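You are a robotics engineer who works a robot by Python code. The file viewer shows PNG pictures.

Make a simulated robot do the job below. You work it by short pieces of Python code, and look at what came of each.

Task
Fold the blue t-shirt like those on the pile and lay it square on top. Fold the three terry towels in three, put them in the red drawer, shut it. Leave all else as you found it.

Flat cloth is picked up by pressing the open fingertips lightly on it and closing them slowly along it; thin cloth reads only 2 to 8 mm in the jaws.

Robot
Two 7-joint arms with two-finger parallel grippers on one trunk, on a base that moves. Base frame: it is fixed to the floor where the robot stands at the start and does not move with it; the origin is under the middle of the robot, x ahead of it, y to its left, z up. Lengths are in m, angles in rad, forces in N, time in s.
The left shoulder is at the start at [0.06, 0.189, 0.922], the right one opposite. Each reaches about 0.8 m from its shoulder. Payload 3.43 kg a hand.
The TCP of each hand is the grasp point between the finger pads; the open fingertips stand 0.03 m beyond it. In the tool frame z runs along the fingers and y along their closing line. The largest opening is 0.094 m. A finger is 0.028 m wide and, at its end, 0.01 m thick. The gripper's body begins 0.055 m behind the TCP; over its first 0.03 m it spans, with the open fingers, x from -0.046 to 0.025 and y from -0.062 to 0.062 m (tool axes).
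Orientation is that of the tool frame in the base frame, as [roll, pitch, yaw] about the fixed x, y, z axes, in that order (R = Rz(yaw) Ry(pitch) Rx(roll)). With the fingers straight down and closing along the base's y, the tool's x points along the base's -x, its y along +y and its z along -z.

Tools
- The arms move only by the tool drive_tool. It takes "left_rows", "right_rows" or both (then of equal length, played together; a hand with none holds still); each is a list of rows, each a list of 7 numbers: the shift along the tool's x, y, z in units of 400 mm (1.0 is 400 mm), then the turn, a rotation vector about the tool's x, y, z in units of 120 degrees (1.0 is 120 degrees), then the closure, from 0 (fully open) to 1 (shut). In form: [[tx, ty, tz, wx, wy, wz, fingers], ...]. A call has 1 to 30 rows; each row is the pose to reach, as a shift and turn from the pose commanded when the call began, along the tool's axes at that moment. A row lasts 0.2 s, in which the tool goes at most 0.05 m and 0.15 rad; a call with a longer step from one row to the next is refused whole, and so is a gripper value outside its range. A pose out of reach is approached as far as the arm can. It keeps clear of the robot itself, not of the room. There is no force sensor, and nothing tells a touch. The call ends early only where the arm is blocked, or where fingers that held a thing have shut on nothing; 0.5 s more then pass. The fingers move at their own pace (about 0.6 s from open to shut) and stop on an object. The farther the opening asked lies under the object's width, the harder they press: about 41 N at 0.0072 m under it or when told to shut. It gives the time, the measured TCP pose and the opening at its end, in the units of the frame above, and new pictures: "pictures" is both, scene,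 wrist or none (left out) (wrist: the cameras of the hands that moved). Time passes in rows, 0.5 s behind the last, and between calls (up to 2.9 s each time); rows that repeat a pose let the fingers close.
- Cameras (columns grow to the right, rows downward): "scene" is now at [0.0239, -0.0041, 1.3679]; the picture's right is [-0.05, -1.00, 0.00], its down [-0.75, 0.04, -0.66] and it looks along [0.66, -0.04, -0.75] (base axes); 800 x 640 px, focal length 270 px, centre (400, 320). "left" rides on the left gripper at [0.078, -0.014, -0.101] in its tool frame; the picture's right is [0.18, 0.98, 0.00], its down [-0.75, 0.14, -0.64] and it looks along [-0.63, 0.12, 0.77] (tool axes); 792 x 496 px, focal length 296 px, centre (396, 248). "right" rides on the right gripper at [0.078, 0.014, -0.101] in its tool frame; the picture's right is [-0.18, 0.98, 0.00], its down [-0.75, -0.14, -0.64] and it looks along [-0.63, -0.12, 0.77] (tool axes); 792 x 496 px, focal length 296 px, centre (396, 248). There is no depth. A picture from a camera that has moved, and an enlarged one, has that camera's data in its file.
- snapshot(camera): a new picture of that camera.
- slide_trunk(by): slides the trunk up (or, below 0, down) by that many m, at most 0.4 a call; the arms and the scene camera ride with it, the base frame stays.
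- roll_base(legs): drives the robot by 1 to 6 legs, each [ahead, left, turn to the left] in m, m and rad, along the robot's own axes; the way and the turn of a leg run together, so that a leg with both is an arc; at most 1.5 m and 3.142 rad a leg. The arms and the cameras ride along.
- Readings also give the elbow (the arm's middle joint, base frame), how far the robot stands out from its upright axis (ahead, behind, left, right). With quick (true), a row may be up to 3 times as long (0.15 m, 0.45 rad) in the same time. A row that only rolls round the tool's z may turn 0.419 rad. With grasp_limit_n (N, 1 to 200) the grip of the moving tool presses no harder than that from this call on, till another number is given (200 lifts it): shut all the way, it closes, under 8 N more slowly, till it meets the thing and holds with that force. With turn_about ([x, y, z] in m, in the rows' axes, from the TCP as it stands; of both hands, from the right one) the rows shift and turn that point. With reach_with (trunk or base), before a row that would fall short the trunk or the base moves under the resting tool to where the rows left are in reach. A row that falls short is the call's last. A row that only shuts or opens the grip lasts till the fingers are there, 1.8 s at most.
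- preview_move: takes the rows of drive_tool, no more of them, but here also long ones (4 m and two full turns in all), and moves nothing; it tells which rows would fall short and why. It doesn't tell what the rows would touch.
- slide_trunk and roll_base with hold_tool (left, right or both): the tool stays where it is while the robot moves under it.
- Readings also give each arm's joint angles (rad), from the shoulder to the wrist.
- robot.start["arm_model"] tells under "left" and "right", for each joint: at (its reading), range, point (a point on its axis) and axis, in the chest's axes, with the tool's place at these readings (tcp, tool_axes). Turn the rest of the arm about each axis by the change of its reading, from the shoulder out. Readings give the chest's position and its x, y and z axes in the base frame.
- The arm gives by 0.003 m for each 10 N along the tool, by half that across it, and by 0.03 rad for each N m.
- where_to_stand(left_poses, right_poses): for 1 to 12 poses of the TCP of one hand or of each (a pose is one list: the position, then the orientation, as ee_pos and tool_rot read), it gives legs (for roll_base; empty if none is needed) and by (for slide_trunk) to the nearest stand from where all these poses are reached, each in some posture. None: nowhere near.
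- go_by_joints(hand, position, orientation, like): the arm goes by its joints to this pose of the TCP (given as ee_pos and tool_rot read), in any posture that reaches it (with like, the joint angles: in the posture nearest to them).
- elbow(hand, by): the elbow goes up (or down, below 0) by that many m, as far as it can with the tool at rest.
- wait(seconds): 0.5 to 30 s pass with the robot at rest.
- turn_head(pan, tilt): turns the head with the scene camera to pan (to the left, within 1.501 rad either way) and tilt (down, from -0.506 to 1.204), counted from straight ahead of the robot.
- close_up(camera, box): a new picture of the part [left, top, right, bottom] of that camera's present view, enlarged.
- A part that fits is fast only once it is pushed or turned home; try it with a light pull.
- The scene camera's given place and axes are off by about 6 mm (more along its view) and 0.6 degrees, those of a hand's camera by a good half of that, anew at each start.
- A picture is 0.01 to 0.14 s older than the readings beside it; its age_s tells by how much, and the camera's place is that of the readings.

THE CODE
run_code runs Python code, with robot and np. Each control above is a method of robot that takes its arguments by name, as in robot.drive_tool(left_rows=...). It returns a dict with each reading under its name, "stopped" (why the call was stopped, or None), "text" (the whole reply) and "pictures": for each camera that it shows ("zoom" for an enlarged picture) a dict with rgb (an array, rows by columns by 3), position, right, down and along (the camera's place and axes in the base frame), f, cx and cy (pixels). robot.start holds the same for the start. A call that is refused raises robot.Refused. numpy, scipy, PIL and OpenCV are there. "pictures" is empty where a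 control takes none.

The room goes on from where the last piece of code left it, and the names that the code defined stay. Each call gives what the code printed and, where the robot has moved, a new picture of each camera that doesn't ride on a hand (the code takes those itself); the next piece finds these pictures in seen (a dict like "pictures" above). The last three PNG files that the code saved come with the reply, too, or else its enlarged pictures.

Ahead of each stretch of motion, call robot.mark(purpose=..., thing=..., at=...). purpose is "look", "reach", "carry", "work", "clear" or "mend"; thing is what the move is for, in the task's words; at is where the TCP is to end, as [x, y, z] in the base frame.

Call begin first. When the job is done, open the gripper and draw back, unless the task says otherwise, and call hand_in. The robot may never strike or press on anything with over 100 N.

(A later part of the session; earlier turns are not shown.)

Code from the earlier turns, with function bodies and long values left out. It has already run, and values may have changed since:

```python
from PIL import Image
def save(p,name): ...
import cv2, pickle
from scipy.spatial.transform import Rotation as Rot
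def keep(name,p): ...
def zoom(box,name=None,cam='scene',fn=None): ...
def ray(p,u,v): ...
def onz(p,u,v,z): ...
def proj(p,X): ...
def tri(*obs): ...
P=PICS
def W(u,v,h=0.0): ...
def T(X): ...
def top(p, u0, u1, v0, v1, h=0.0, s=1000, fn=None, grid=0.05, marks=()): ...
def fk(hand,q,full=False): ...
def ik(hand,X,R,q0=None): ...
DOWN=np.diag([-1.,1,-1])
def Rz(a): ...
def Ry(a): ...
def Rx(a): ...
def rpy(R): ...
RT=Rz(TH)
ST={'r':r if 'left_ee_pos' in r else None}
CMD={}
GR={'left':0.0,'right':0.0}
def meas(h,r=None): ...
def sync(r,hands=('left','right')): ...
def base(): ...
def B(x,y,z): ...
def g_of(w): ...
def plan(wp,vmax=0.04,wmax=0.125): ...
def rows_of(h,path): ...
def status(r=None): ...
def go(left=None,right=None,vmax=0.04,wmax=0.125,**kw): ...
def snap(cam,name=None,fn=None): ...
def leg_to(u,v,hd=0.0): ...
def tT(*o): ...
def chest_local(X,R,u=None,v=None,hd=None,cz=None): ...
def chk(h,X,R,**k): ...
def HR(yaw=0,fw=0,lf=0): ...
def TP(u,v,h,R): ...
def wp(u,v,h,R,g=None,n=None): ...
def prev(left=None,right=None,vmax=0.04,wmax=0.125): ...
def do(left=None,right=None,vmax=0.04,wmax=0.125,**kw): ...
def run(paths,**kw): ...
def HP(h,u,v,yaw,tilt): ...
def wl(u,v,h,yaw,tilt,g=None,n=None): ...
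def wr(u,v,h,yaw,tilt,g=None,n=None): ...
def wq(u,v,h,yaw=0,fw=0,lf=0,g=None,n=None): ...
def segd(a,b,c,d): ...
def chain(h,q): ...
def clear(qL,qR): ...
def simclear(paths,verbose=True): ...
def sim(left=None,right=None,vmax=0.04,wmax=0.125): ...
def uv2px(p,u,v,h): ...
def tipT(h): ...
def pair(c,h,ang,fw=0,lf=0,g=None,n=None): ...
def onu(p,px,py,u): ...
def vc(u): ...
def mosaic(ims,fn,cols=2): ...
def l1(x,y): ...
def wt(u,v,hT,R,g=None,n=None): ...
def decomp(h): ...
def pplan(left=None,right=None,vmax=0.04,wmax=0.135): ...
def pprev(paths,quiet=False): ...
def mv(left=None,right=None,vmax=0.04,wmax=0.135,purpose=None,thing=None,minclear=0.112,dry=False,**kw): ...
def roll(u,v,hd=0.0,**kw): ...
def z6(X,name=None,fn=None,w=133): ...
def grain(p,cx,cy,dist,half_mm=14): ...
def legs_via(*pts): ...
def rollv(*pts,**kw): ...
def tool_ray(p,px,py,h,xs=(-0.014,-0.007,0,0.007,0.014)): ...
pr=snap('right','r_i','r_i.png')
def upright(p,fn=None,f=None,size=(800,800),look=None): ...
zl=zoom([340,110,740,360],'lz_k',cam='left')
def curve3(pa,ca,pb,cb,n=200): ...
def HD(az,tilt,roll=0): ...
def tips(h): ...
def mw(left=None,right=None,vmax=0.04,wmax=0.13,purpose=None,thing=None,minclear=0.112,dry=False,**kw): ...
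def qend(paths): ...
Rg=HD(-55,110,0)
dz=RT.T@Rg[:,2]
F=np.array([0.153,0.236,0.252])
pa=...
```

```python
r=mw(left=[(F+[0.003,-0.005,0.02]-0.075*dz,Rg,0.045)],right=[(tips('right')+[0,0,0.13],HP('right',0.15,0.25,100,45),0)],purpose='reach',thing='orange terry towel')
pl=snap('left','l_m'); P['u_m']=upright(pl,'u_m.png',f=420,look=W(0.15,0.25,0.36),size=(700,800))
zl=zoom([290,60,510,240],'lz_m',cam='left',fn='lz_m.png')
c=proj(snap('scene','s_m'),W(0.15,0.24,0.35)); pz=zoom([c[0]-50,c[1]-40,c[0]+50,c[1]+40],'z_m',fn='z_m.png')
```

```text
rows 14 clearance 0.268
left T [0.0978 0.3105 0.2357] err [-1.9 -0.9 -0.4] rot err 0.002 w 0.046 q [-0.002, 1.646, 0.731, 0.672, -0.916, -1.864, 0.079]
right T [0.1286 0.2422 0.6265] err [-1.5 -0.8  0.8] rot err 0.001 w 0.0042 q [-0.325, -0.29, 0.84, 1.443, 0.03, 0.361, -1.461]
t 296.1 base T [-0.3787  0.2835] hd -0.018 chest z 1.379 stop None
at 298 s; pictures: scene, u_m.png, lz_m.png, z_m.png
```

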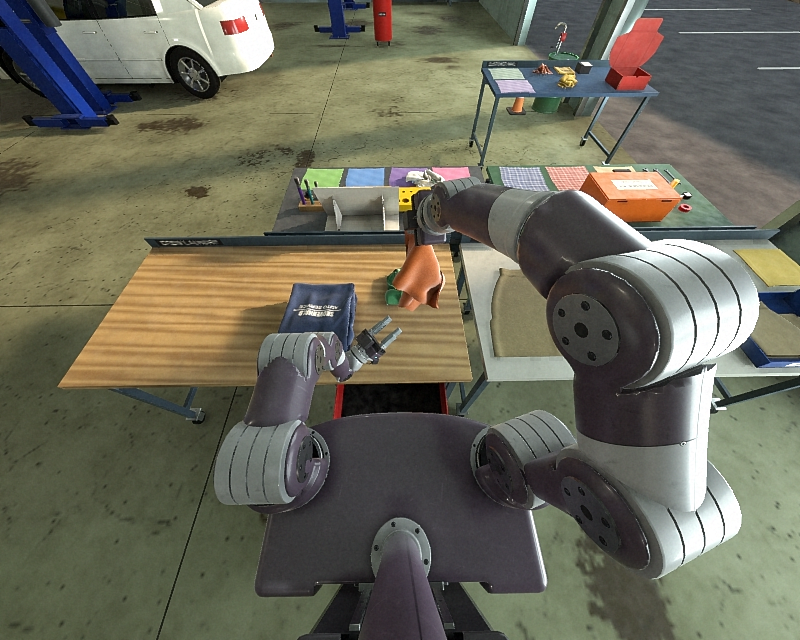

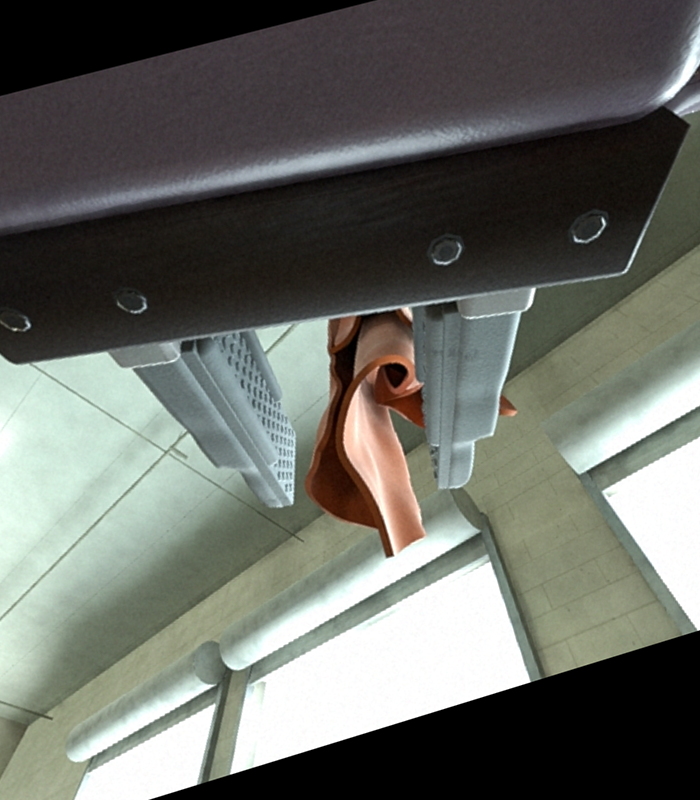

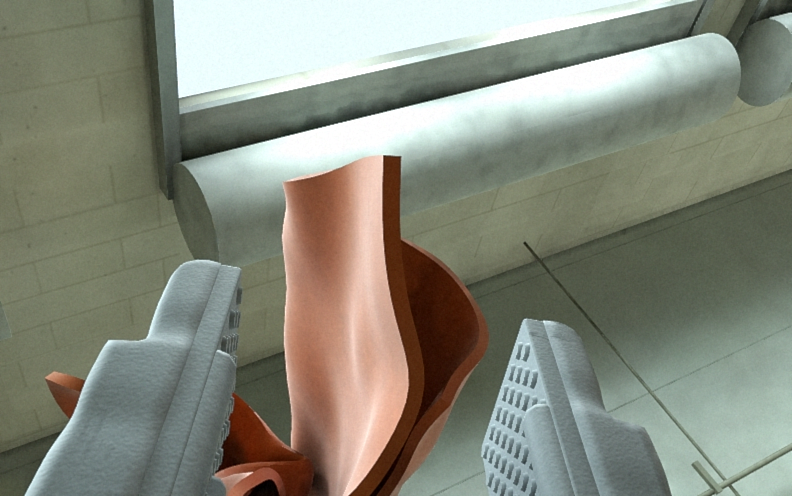

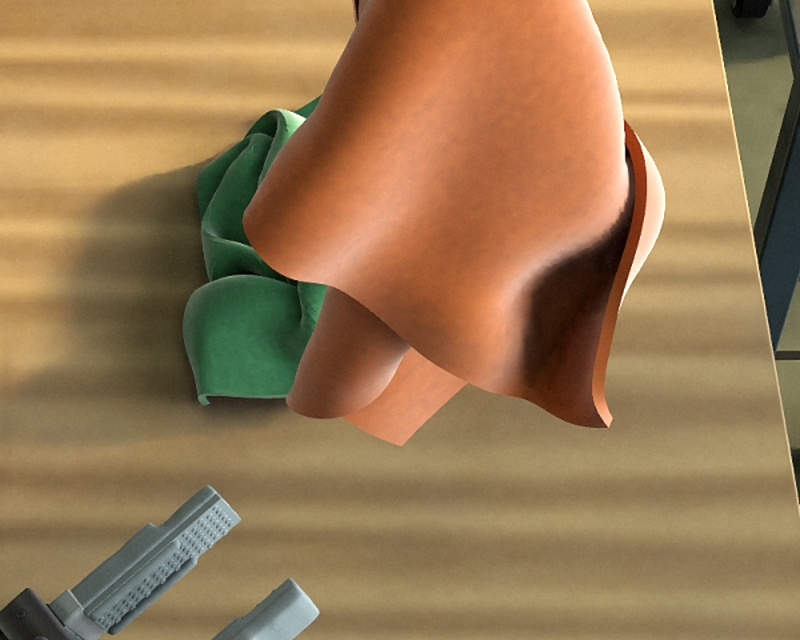

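```python
Xt,Rt=meas('left',ST['r'])
X,e=tri((P['lz_m'],392,156),(P['z_m'],401,445)); print(T(X),e,Rt.T@(X-Xt))
c=curve3(P['lz_m'],[(392,230),(395,290),(415,380)],P['z_m'],[(401,445),(370,432),(345,417),(320,418),(288,402)])
for a in c: print(np.round(Rt.T@(W(*a)-Xt),4))
c=curve3(P['lz_m'],[(335,170),(287,182)],P['z_m'],[(401,445),(435,411),(467,383),(500,350)])
for a in c: print(np.round(Rt.T@(W(*a)-Xt),4))
print('fingertips'); tool_ray(P['lz_m'],241,267,'left',(0.011,0.014)); tool_ray(P['lz_m'],525,320,'left',(0.011,0.014))
print(tT((P['lz_m'],525,320),(P['z_m'],240,521)),Rt.T@(tri((P['lz_m'],525,320),(P['z_m'],240,521))[0]-Xt))
```

```text
[0.156  0.2315 0.2512] [0.0056, 0.0056] [0.019  0.0026 0.0975]
(392, 230) [401. 445.] [0.151 0.236 0.264] 0.0013
(395, 290) [383. 438.] [0.149 0.244 0.274] 0.0
(415, 380) [344. 417.] [0.148 0.261 0.29 ] 0.0001
[0.0049 0.0013 0.0958]
[-0.0078  0.0039  0.0913]
[-0.0276  0.0129  0.0838]
(335, 170) [500. 350.] [0.173 0.189 0.293] 0.0162
(287, 182) [500. 350.] [0.163 0.187 0.3  ] 0.026
[-0.0049 -0.0079  0.1531]
[-0.0127 -0.0172  0.1518]
fingertips
[ 0.011  -0.0297  0.0472]
[ 0.014  -0.029   0.0405]
[0.011  0.0256 0.0458]
[0.014  0.0238 0.0391]
(array([0.1349, 0.3007, 0.228 ]), [0.0053, 0.0053]) [0.0172 0.0249 0.0248]
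at 298 s; pictures: none, as the robot has not moved
```

```python
def tshift(h,d):
    X,R=CMD[h]; return T(X+0.03*R[:,2]+R@np.array(d,float))
r=mw(left=[(tshift('left',[-0.001,0,0.095]),None,0.04,4),(None,None,0,3)],purpose='reach',thing='orange terry towel')
zl=zoom([290,100,510,280],'lz_n',cam='left',fn='lz_n.png')
c=proj(snap('scene','s_n'),W(0.15,0.24,0.35)); pz=zoom([c[0]-50,c[1]-40,c[0]+50,c[1]+40],'z_n',fn='z_n.png')
```

```text
rows 7 clearance 0.313
left T [0.1495 0.2371 0.2689] err [-1.3 -1.6 -0.6] rot err 0.003 w 0.0072 q [-0.201, 1.597, 0.634, 0.66, -0.702, -1.733, 0.171]
right T [0.1289 0.2415 0.6263] err [-1.4 -1.5  0.6] rot err 0.003 w 0.0042 q [-0.325, -0.29, 0.841, 1.443, 0.03, 0.36, -1.461]
t 305.1 base T [-0.3787  0.2835] hd -0.018 chest z 1.3791 stop None
at 305 s; pictures: scene, lz_n.png, z_n.png
```

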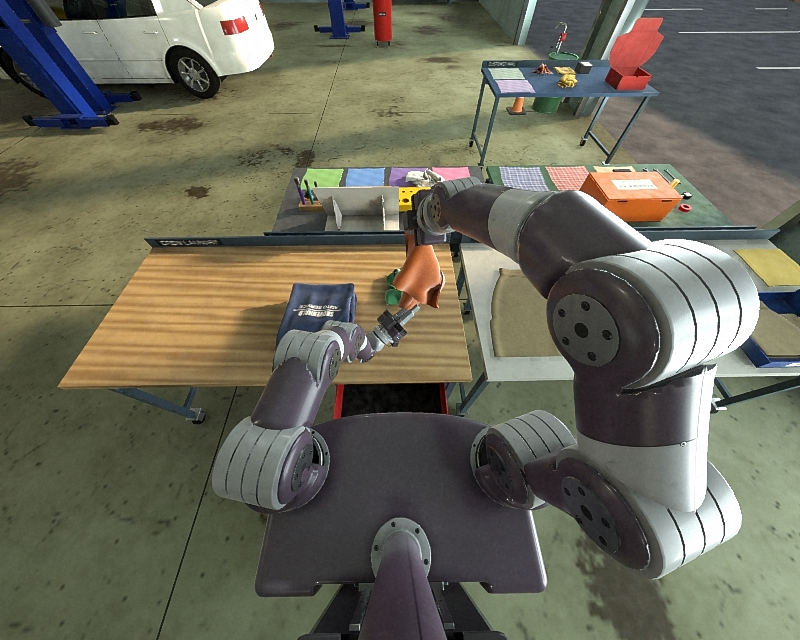

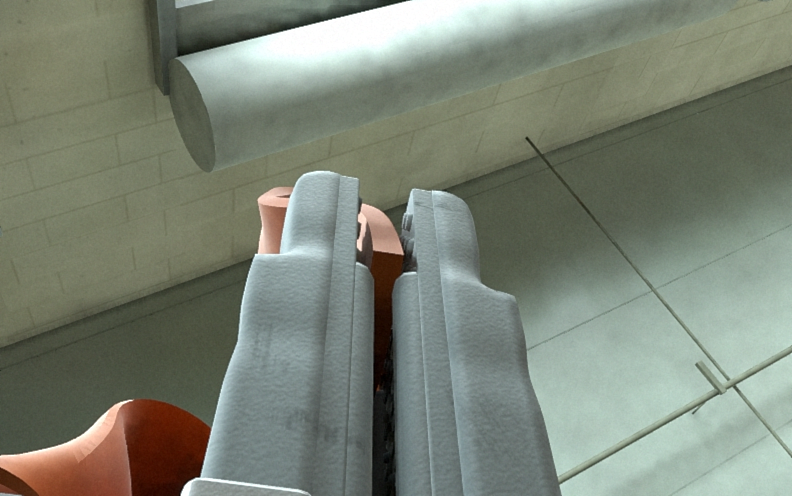

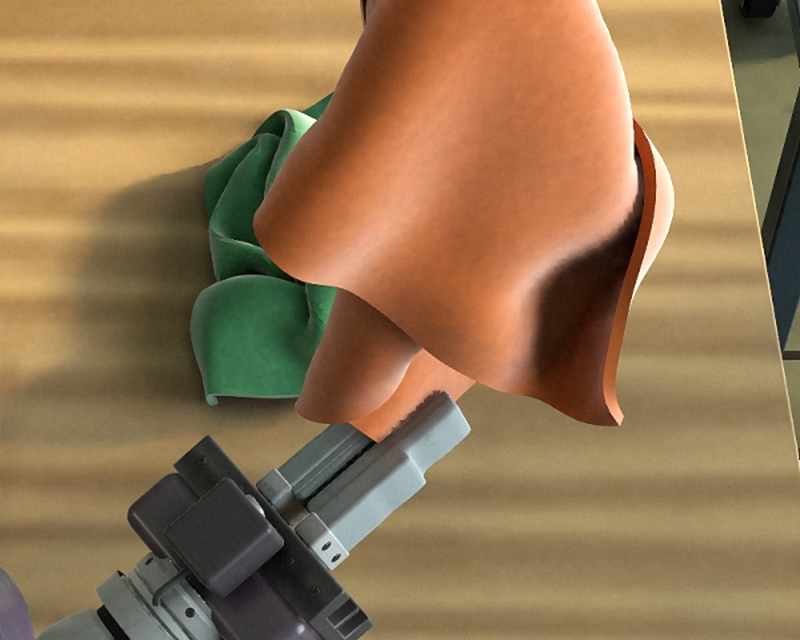

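```python
RL=HP('left',0.15,0.35,-90,42); RRr=HP('right',0.13,0.12,92,45)
Rm=Rot.from_rotvec(0.4*Rot.from_matrix(RL@CMD['left'][1].T).as_rotvec()).as_matrix()@CMD['left'][1]
r=mw(left=[((0.15,0.33,0.37),Rm,0),((0.15,0.35,0.55),RL,0),((0.15,0.35,0.57),RL,0,3)],
     right=[((0.15,0.18,0.55),HP('right',0.15,0.18,96,45),0),((0.14,0.14,0.42),RRr,0),((0.09,0.10,0.41),RRr,0.05)],purpose='work',thing='orange terry towel')
robot.wait(seconds=1.0)
pr=snap('right','r_o'); P['u_o']=upright(pr,'u_o.png',f=330,look=W(0.15,0.35,0.35),size=(700,800))
c=proj(snap('scene','s_o'),W(0.15,0.33,0.35)); pz=zoom([c[0]-65,c[1]-52,c[0]+65,c[1]+52],'z_o',fn='z_o.png'); pl=snap('left','l_o','l_o.png')
```

```text
17 rows; left hand would fall short: row 14, 15, 16, 17 (row 14: the arm can't take that pose from this posture; short by 0.006 m and 0.052 rad; another posture of the arm reaches the last pose; with reach_with the robot looks for a place from which the rows are in reach)
rows 17 clearance 0.197
Traceback (most recent call last):
  File "code136", line 3, in <module>
    r=mw(left=[((0.15,0.33,0.37),Rm,0),((0.15,0.35,0.55),RL,0),((0.15,0.35,0.57),RL,0,3)],
  File "code132", line 21, in mw
    assert ok,'not in reach'; assert c>=minclear,'arms too close'
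           ^^
AssertionError: not in reach
at 305 s; pictures: scene
```

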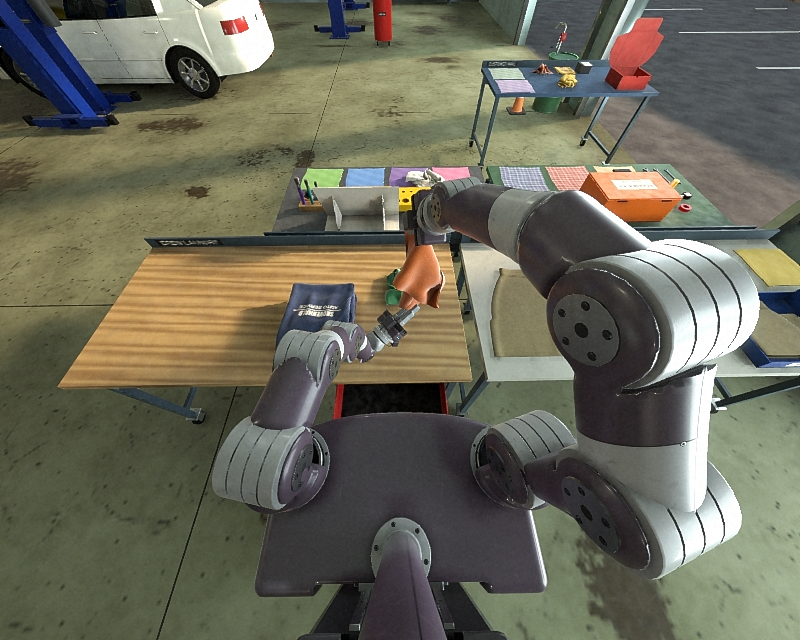

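```python
print(decomp('left'),decomp('right'))
L=[(0.15,0.32,0.37,-45,88,0),(0.15,0.35,0.545,-90,45,0),(0.15,0.35,0.565,-90,45,0,3)]
R_=[(0.15,0.18,0.55,96,45,0),(0.14,0.14,0.42,92,45,0),(0.09,0.10,0.41,92,45,0.05)]
if mv(left=L,right=R_,dry=True):
    r=mv(left=L,right=R_,purpose='work',thing='orange terry towel')
    pr=snap('right','r_o'); P['u_o']=upright(pr,'u_o.png',f=330,look=W(0.15,0.35,0.35),size=(700,800))
    c=proj(snap('scene','s_o'),W(0.15,0.33,0.35)); pz=zoom([c[0]-65,c[1]-52,c[0]+65,c[1]+52],'z_o',fn='z_o.png'); pl=snap('left','l_o','l_o.png')
```

```text
(array([  0.1666,   0.2159,   0.2753, -18.949 , 112.2325,   1.    ]), array([ 0.1166, -0.0981, -0.4151])) (array([  0.15  ,   0.25  ,   0.6   , 100.0003,  45.    ,   1.    ]), array([-0., -0., -0.]))
20 rows; left hand would fall short: row 19, 20 (row 19: joint 7 at its end (1 is at the shoulder); short by 0.009 m and 0.0 rad; another posture of the arm reaches the last pose; with reach_with the robot looks for a place from which the rows are in reach)
right hand would fall short: row 13 (row 13: joint 2 at its end (1 is at the shoulder); short by 0.008 m and 0.0 rad; another posture of the arm reaches the last pose; with reach_with the robot looks for a place from which the rows are in reach)
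rows 20 clearance 0.193
at 305 s; pictures: scene
```

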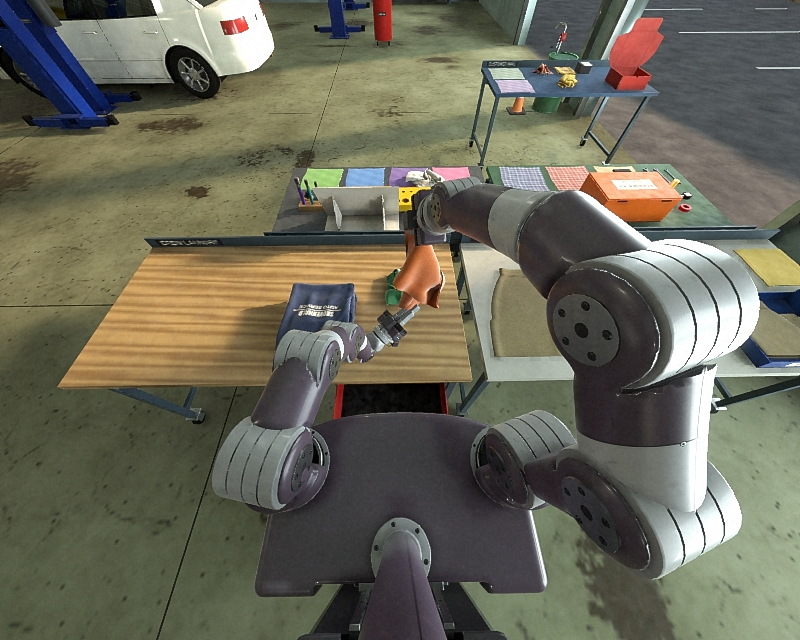

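```python
status()
L=[(0.16,0.32,0.37,-45,90,0),(0.17,0.35,0.54,-90,60,0),(0.17,0.35,0.56,-90,60,0,3)]
R_=[(0.16,0.18,0.54,96,50,0),(0.15,0.14,0.42,92,55,0),(0.11,0.10,0.41,92,55,0.05)]
ok=mv(left=L,right=R_,dry=True); print(ok); qend(pplan(L,R_))
```

```text
left T [0.1495 0.2371 0.2689] err [-1.3 -1.6 -0.6] rot err 0.003 w 0.0072 q [-0.201, 1.597, 0.634, 0.66, -0.702, -1.733, 0.171]
right T [0.1289 0.2415 0.6263] err [-1.4 -1.5  0.6] rot err 0.003 w 0.0042 q [-0.325, -0.29, 0.841, 1.443, 0.03, 0.36, -1.461]
t 305.1 base T [-0.3787  0.2835] hd -0.018 chest z 1.3791 stop None
18 rows; right hand would fall short: row 9, 10, 11, 12 (row 9: joint 2 at its end (1 is at the shoulder); short by 0.013 m and 0.017 rad; another posture of the arm reaches the last pose; with reach_with the robot looks for a place from which the rows are in reach)
rows 18 clearance 0.193
False
left [-0.23 -0.02  0.48  1.99 -0.01 -0.35 -1.32]
right [-0.03 -0.25  1.26  1.77 -0.   -0.6  -1.59]
at 305 s; pictures: scene
```

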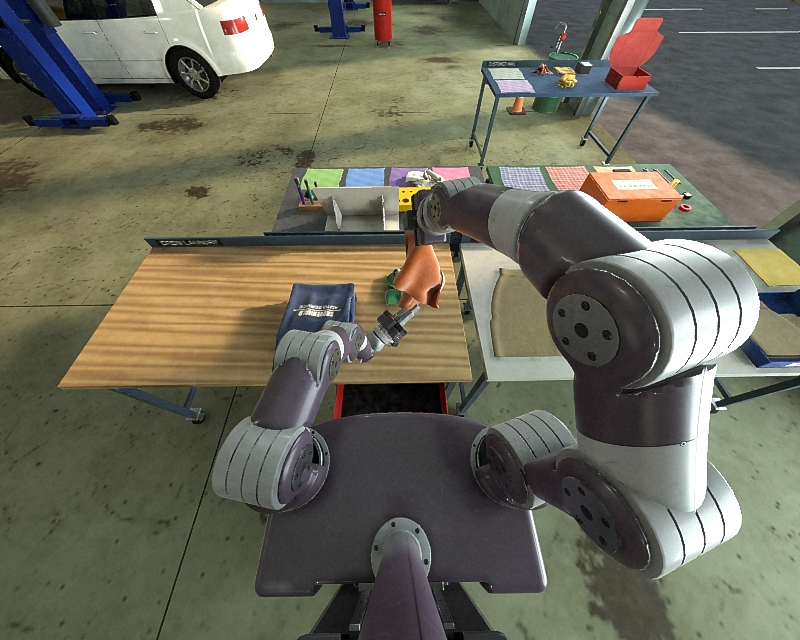

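```python
L=[(0.16,0.32,0.37,-45,90,0),(0.18,0.35,0.54,-90,60,0),(0.18,0.35,0.56,-90,60,0,3)]
for R_ in ([(0.185,0.19,0.53,96,45,0),(0.19,0.14,0.41,92,45,0),(0.15,0.09,0.39,92,48,0.05)],[(0.21,0.19,0.52,96,45,0),(0.22,0.14,0.40,92,45,0),(0.18,0.08,0.37,92,48,0.05)]):
    if mv(left=L,right=R_,dry=True):
        r=mv(left=L,right=R_,purpose='work',thing='orange terry towel')
        pr=snap('right','r_o'); P['u_o']=upright(pr,'u_o.png',f=330,look=W(0.18,0.35,0.35),size=(700,800))
        c=proj(snap('scene','s_o'),W(0.18,0.33,0.35)); pz=zoom([c[0]-65,c[1]-52,c[0]+65,c[1]+52],'z_o',fn='z_o.png'); pl=snap('left','l_o','l_o.png')
        break
```

```text
18 rows; right hand would fall short: row 17, 18 (row 17: joint 2, 3 at its end (1 is at the shoulder); short by 0.024 m and 0.035 rad; another posture of the arm reaches the last pose; with reach_with the robot looks for a place from which the rows are in reach)
rows 18 clearance 0.186
rows 18 clearance 0.19
rows 18 clearance 0.19
left T [0.1528 0.354  0.5796] err [-2.4 -1.6  0.1] rot err 0.004 w 0.0072 q [-0.237, -0.066, 0.609, 1.876, 0.035, -0.325, -1.36]
right T [0.1559 0.0798 0.3952] err [-2.  -0.4  0.6] rot err 0.005 w 0.0502 q [0.021, -0.148, 1.581, 1.08, -0.052, -0.211, -1.587]
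t 310.4 base T [-0.3787  0.2835] hd -0.018 chest z 1.383 stop None
at 312 s; pictures: scene, u_o.png, z_o.png, l_o.png
```

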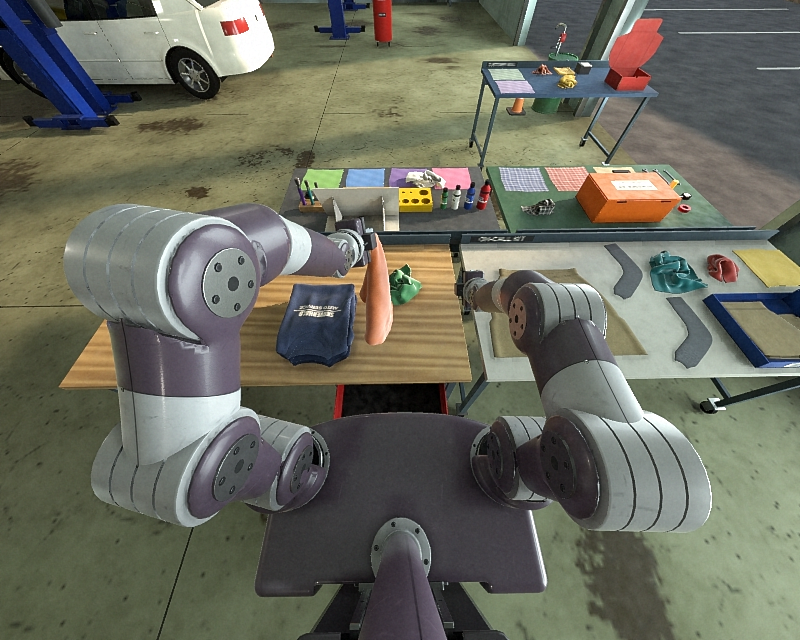

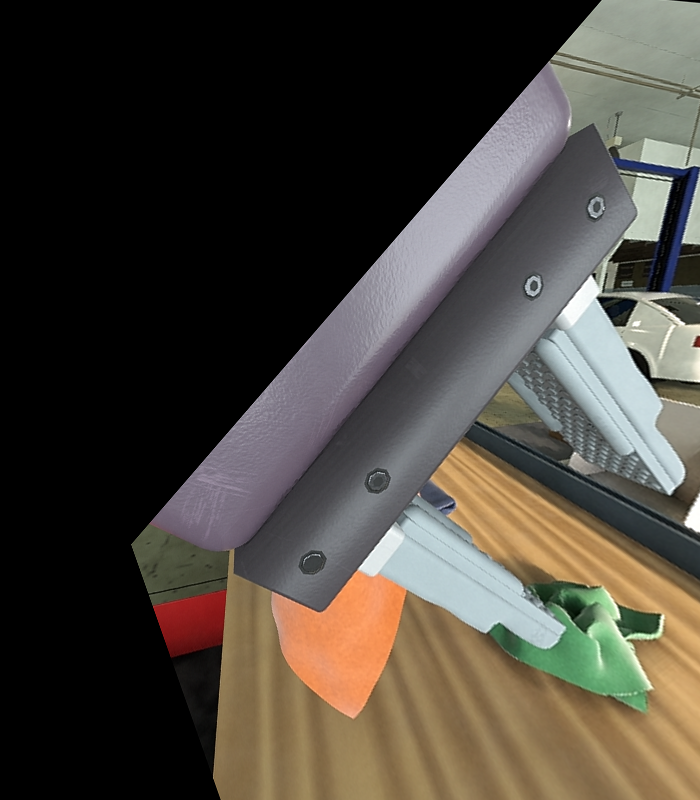

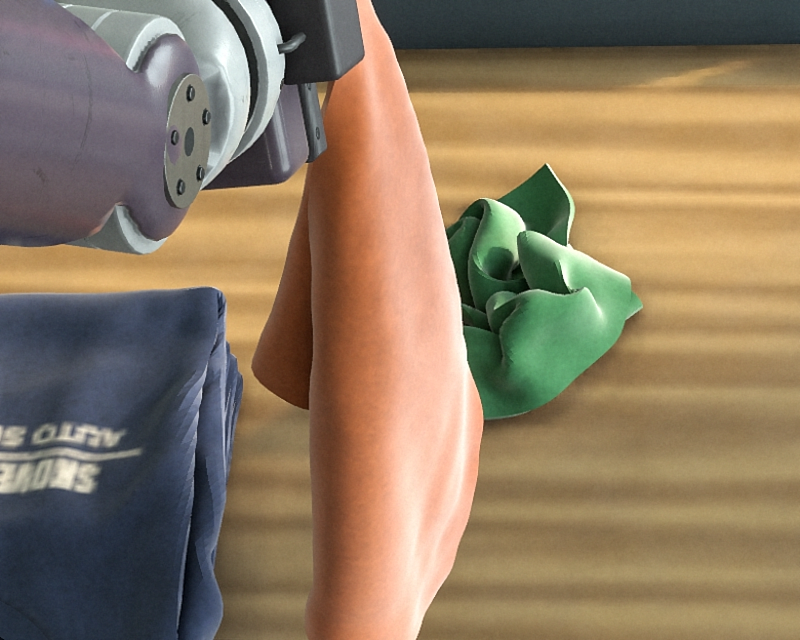

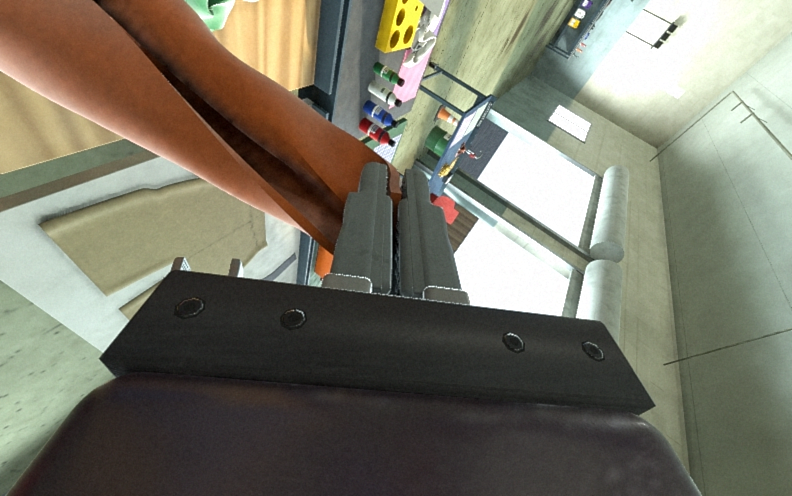

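```python
c=proj(snap('scene','s_p'),W(0.18,0.33,0.3)); pz=zoom([c[0]-85,c[1]-75,c[0]+85,c[1]+61],'z_p',fn='z_p.png')
pl=snap('left','l_p'); P['u_p']=upright(pl,'u_p.png',f=330,look=W(0.2,0.33,0.35),size=(800,800))
pr=snap('right','r_p','r_p.png')
```

```text
at 317 s; pictures: z_p.png, u_p.png, r_p.png
```

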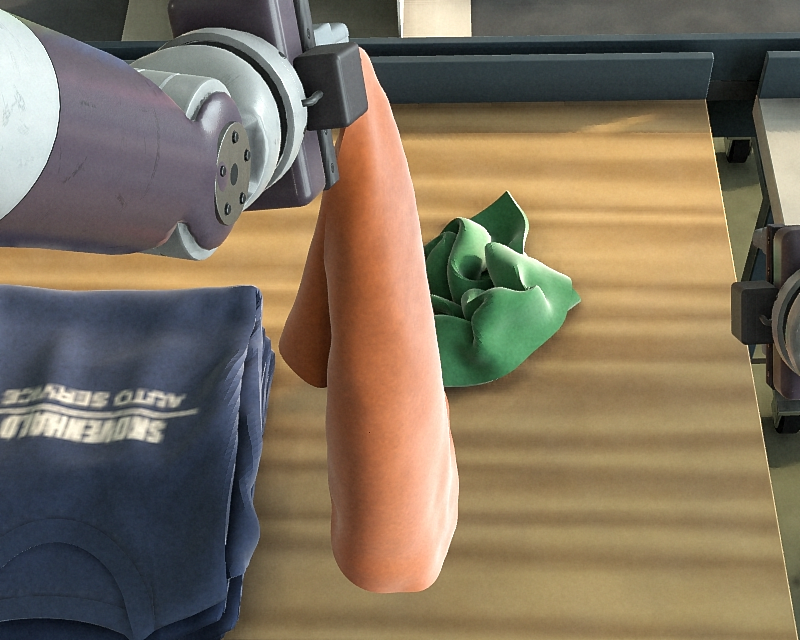

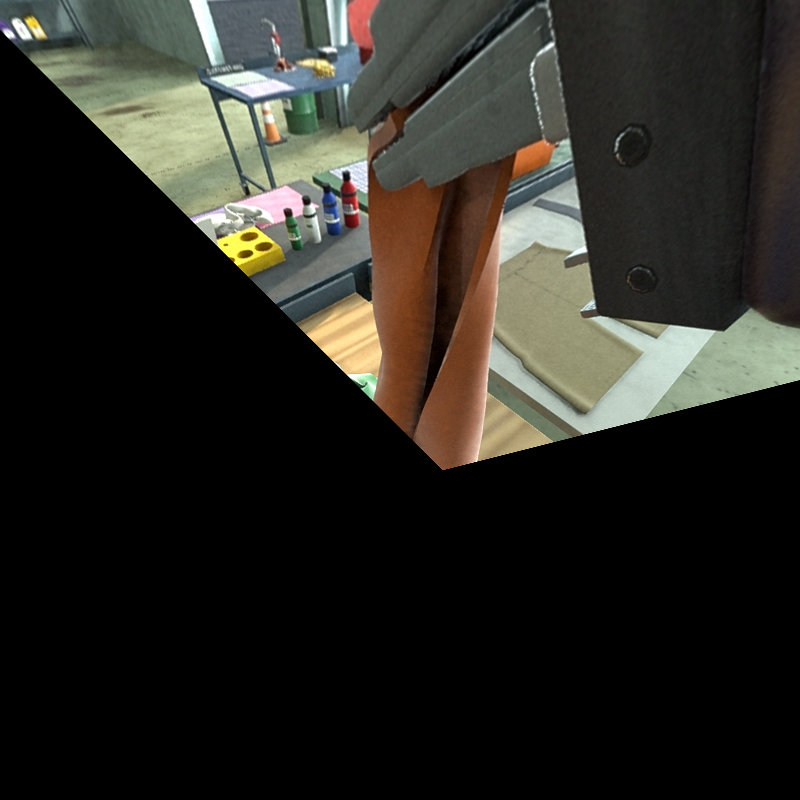

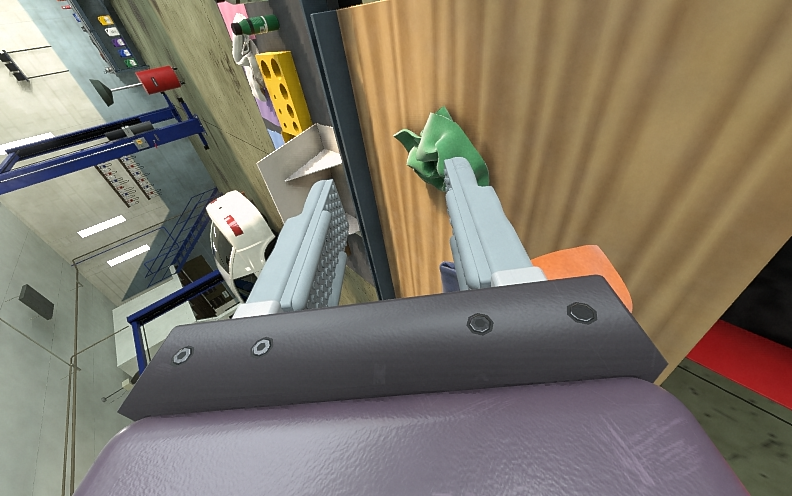

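```python
RL0=CMD['left'][1]
def rotz(R,deg): return Rz(np.radians(deg))@R
L=[((0.21,0.38,0.585),rotz(RL0,35),0),((0.26,0.42,0.61),rotz(RL0,72),0)]
R_=[((0.15,0.14,0.36),HD(10,68,50),0.05),((0.12,0.25,0.33),HD(28,88,0),0.05)]
pa=mw(left=L,right=R_,dry=True); qend(pa)
```

```text
rows 14 clearance 0.257
left [-0.43  0.83 -0.04  1.12  2.05 -1.32 -2.66]
right [-0.21  0.52  1.64  0.92 -0.3  -1.48  0.02]
at 320 s; pictures: scene
```

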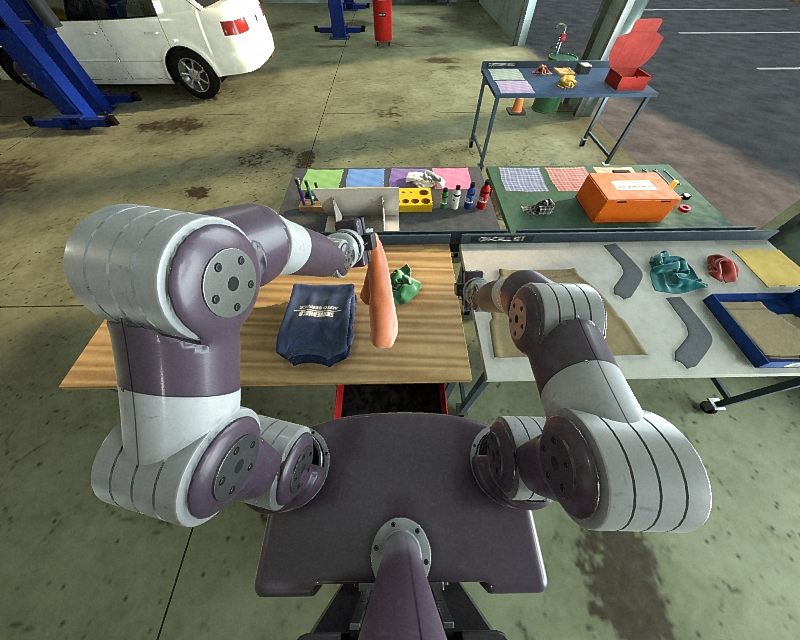

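```python
L=[((0.21,0.375,0.585),rotz(RL0,33),0),((0.26,0.40,0.61),rotz(RL0,68),0)]
r=mw(left=L,right=R_,purpose='reach',thing='orange terry towel')
pr=snap('right','r_q'); P['u_q']=upright(pr,'u_q.png',f=380,look=W(0.26,0.40,0.38),size=(700,800))
c=proj(snap('scene','s_q'),W(0.26,0.38,0.33)); pz=zoom([c[0]-75,c[1]-60,c[0]+75,c[1]+60],'z_q',fn='z_q.png')
```

```text
rows 14 clearance 0.257
left T [0.2437 0.3767 0.6254] err [-1.6 -1.9  0.4] rot err 0.004 w 0.0068 q [-0.471, 0.766, 0.023, 1.117, 2.037, -1.295, -2.663]
right T [0.0922 0.2354 0.3319] err [-1.4 -0.2  0.9] rot err 0.006 w 0.0502 q [-0.204, 0.579, 1.478, 1.121, -0.298, -1.569, -0.012]
t 324.7 base T [-0.3787  0.2835] hd -0.018 chest z 1.3811 stop None
at 326 s; pictures: scene, u_q.png, z_q.png
```

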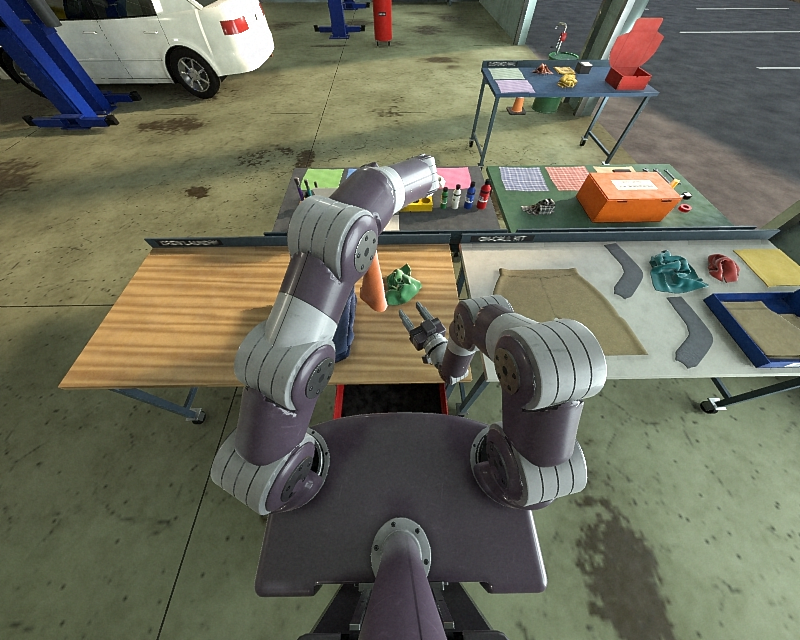

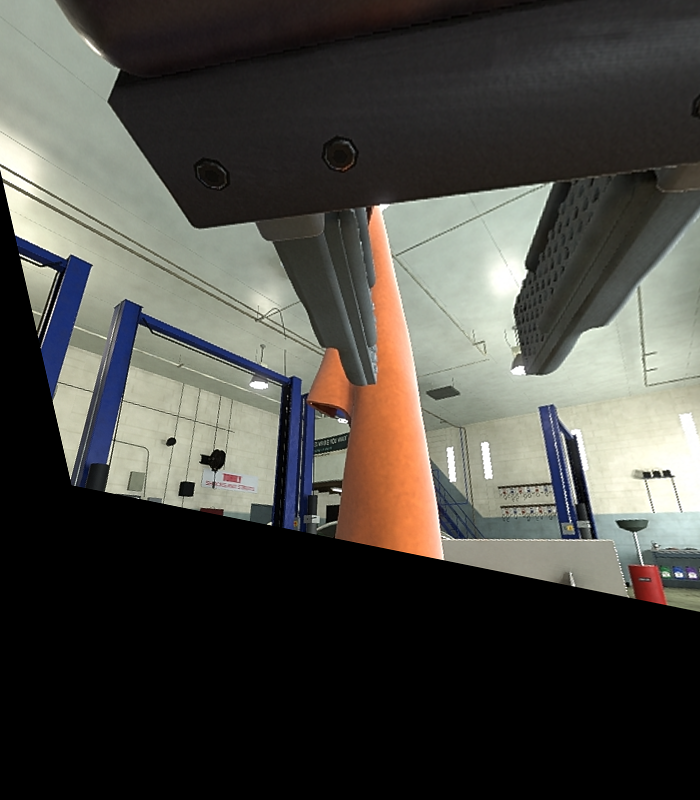

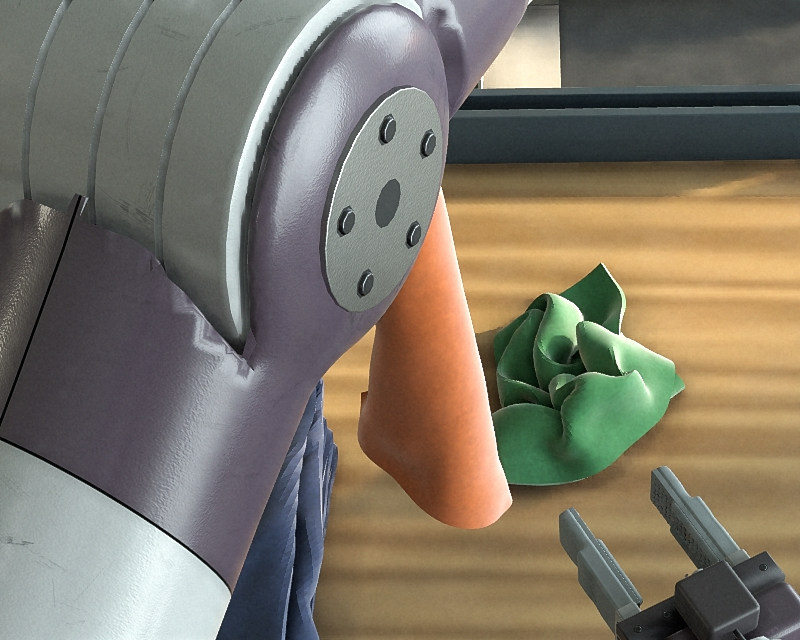

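```python
pr=snap('right','r_r'); c=proj(pr,W(0.26,0.43,0.37)); print(c)
zr=zoom([c[0]-66,c[1]-42,c[0]+66,c[1]+42],'rz_r',cam='right'); P['u_r']=upright(zr,'u_r.png',f=1800,look=W(0.26,0.43,0.37),size=(700,600))
pl=snap('left','l_r','l_r.png')
c=proj(snap('scene','s_r'),W(0.26,0.38,0.2)); pz=zoom([c[0]-40,c[1]-36,c[0]+40,c[1]+28],'z_r',fn='z_r.png')
```

```text
[487.3754 127.21  ]
at 331 s; pictures: u_r.png, l_r.png, z_r.png
```

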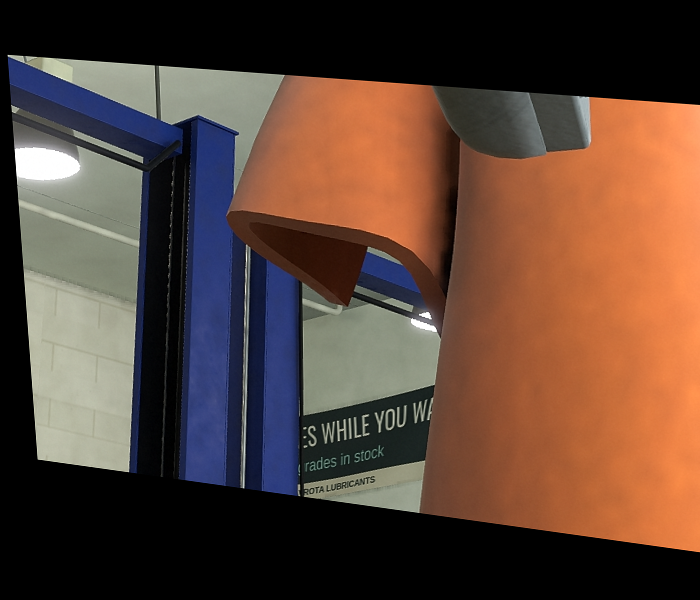

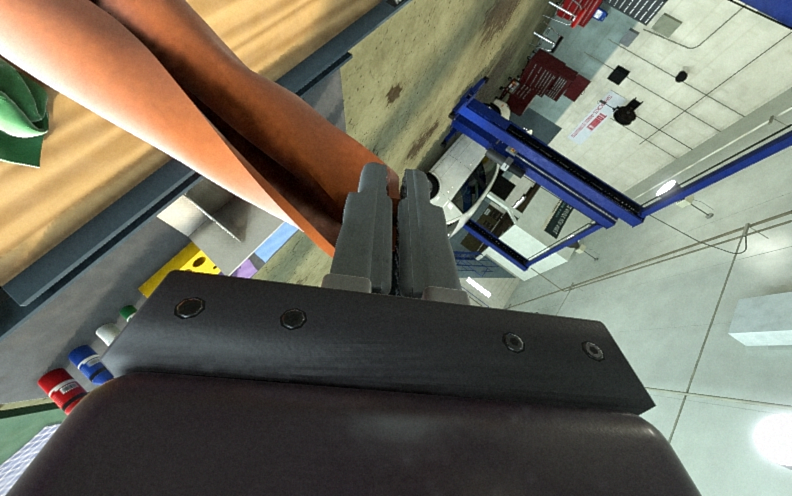

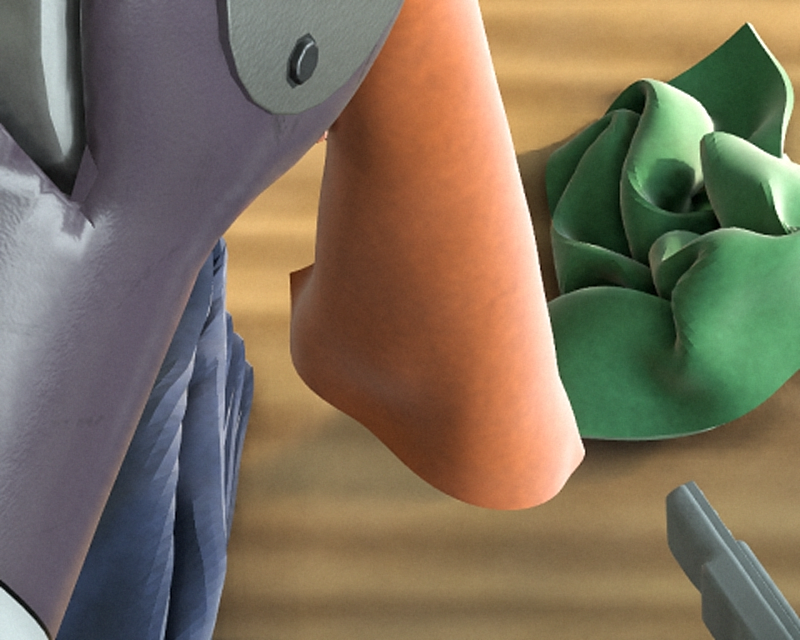

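```python
L=[((0.21,0.375,0.585),rotz(RL0,33),0),((0.18,0.35,0.565),RL0,0),((0.19,0.34,0.575),rotz(RL0,-38),0),((0.21,0.34,0.59),rotz(RL0,-76),0)]
R_=[((0.115,0.225,0.33),HD(31,88,0),0.05),((0.11,0.20,0.335),HD(34,88,0),0.05),((0.105,0.18,0.34),HD(37,88,0),0.05),((0.10,0.17,0.345),HD(40,88,0),0.05)]
pa=mw(left=L,right=R_,dry=True); qend(pa)
if pprev(pa):
    r=mw(left=L,right=R_,purpose='reach',thing='orange terry towel')
    pr=snap('right','r_s'); P['u_s']=upright(pr,'u_s.png',f=500,look=W(0.21,0.30,0.38),size=(700,700))
    c=proj(snap('scene','s_s'),W(0.2,0.3,0.33)); pz=zoom([c[0]-60,c[1]-48,c[0]+60,c[1]+48],'z_s',fn='z_s.png')
```

```text
rows 22 clearance 0.253
left [ 0.15  0.87 -0.    1.04 -2.11 -1.51 -0.12]
right [ 0.28  0.56  1.43  1.13 -1.   -1.53  0.02]
rows 22 clearance 0.253
left T [0.2085 0.3639 0.6052] err [-1.8 -1.7  0.2] rot err 0.008 w 0.0072 q [0.145, 0.815, 0.054, 1.047, -2.108, -1.501, -0.117]
right T [0.0759 0.1507 0.3463] err [-1.1  0.2  0.3] rot err 0.004 w 0.0502 q [0.295, 0.545, 1.443, 1.14, -1.009, -1.532, 0.009]
t 336.0 base T [-0.3787  0.2835] hd -0.018 chest z 1.381 stop None
at 337 s; pictures: scene, u_s.png, z_s.png
```

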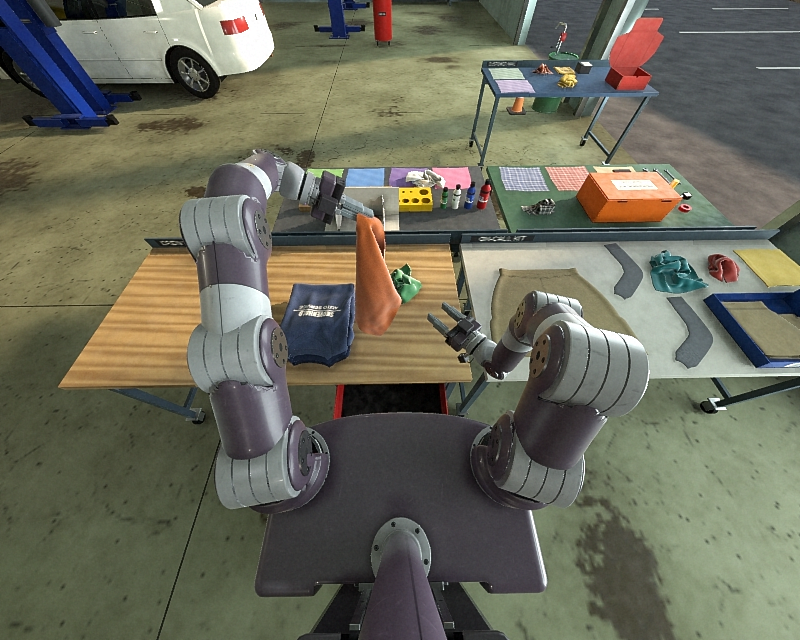

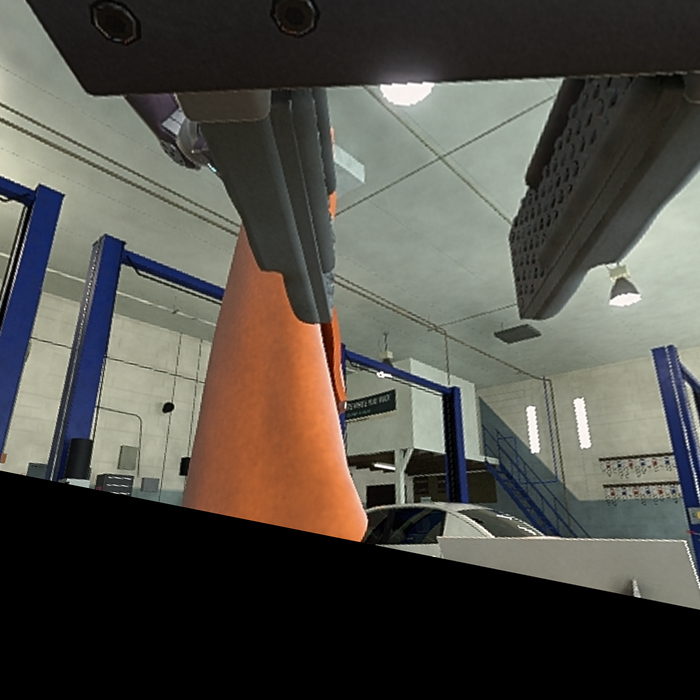

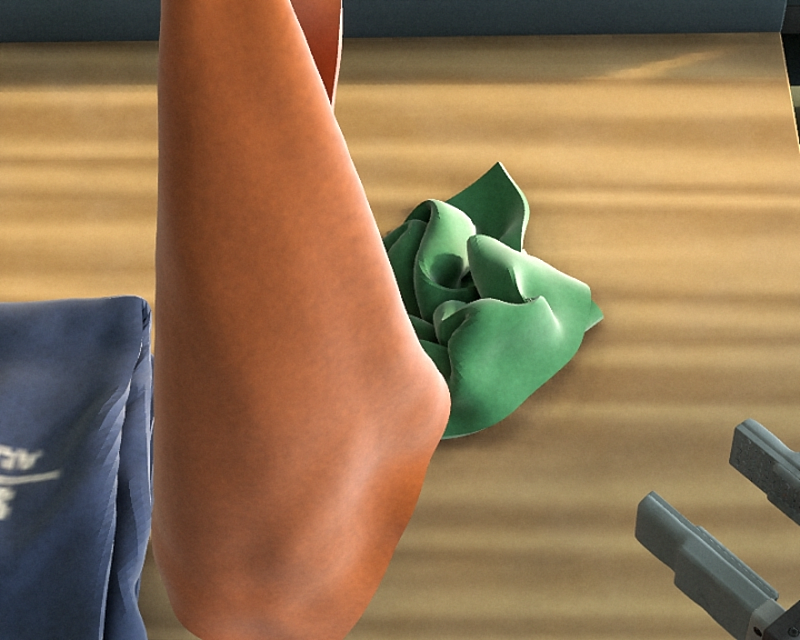

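```python
ims=[]
for k in range(3):
    robot.wait(seconds=1.3)
    c=proj(snap('scene'),W(0.2,0.33,0.35)); pz=zoom([c[0]-85,c[1]-72,c[0]+85,c[1]+64],'z_t'); ims.append(pz['rgb'][:,200:600])
mosaic(ims,'m.png',3)
pr=snap('right','r_t'); P['u_t']=upright(pr,'u_t.png',f=500,look=W(0.21,0.30,0.38),size=(700,700))
pl=snap('left','l_t','l_t.png')
```

```text
at 345 s; pictures: scene, m.png, u_t.png, l_t.png
```

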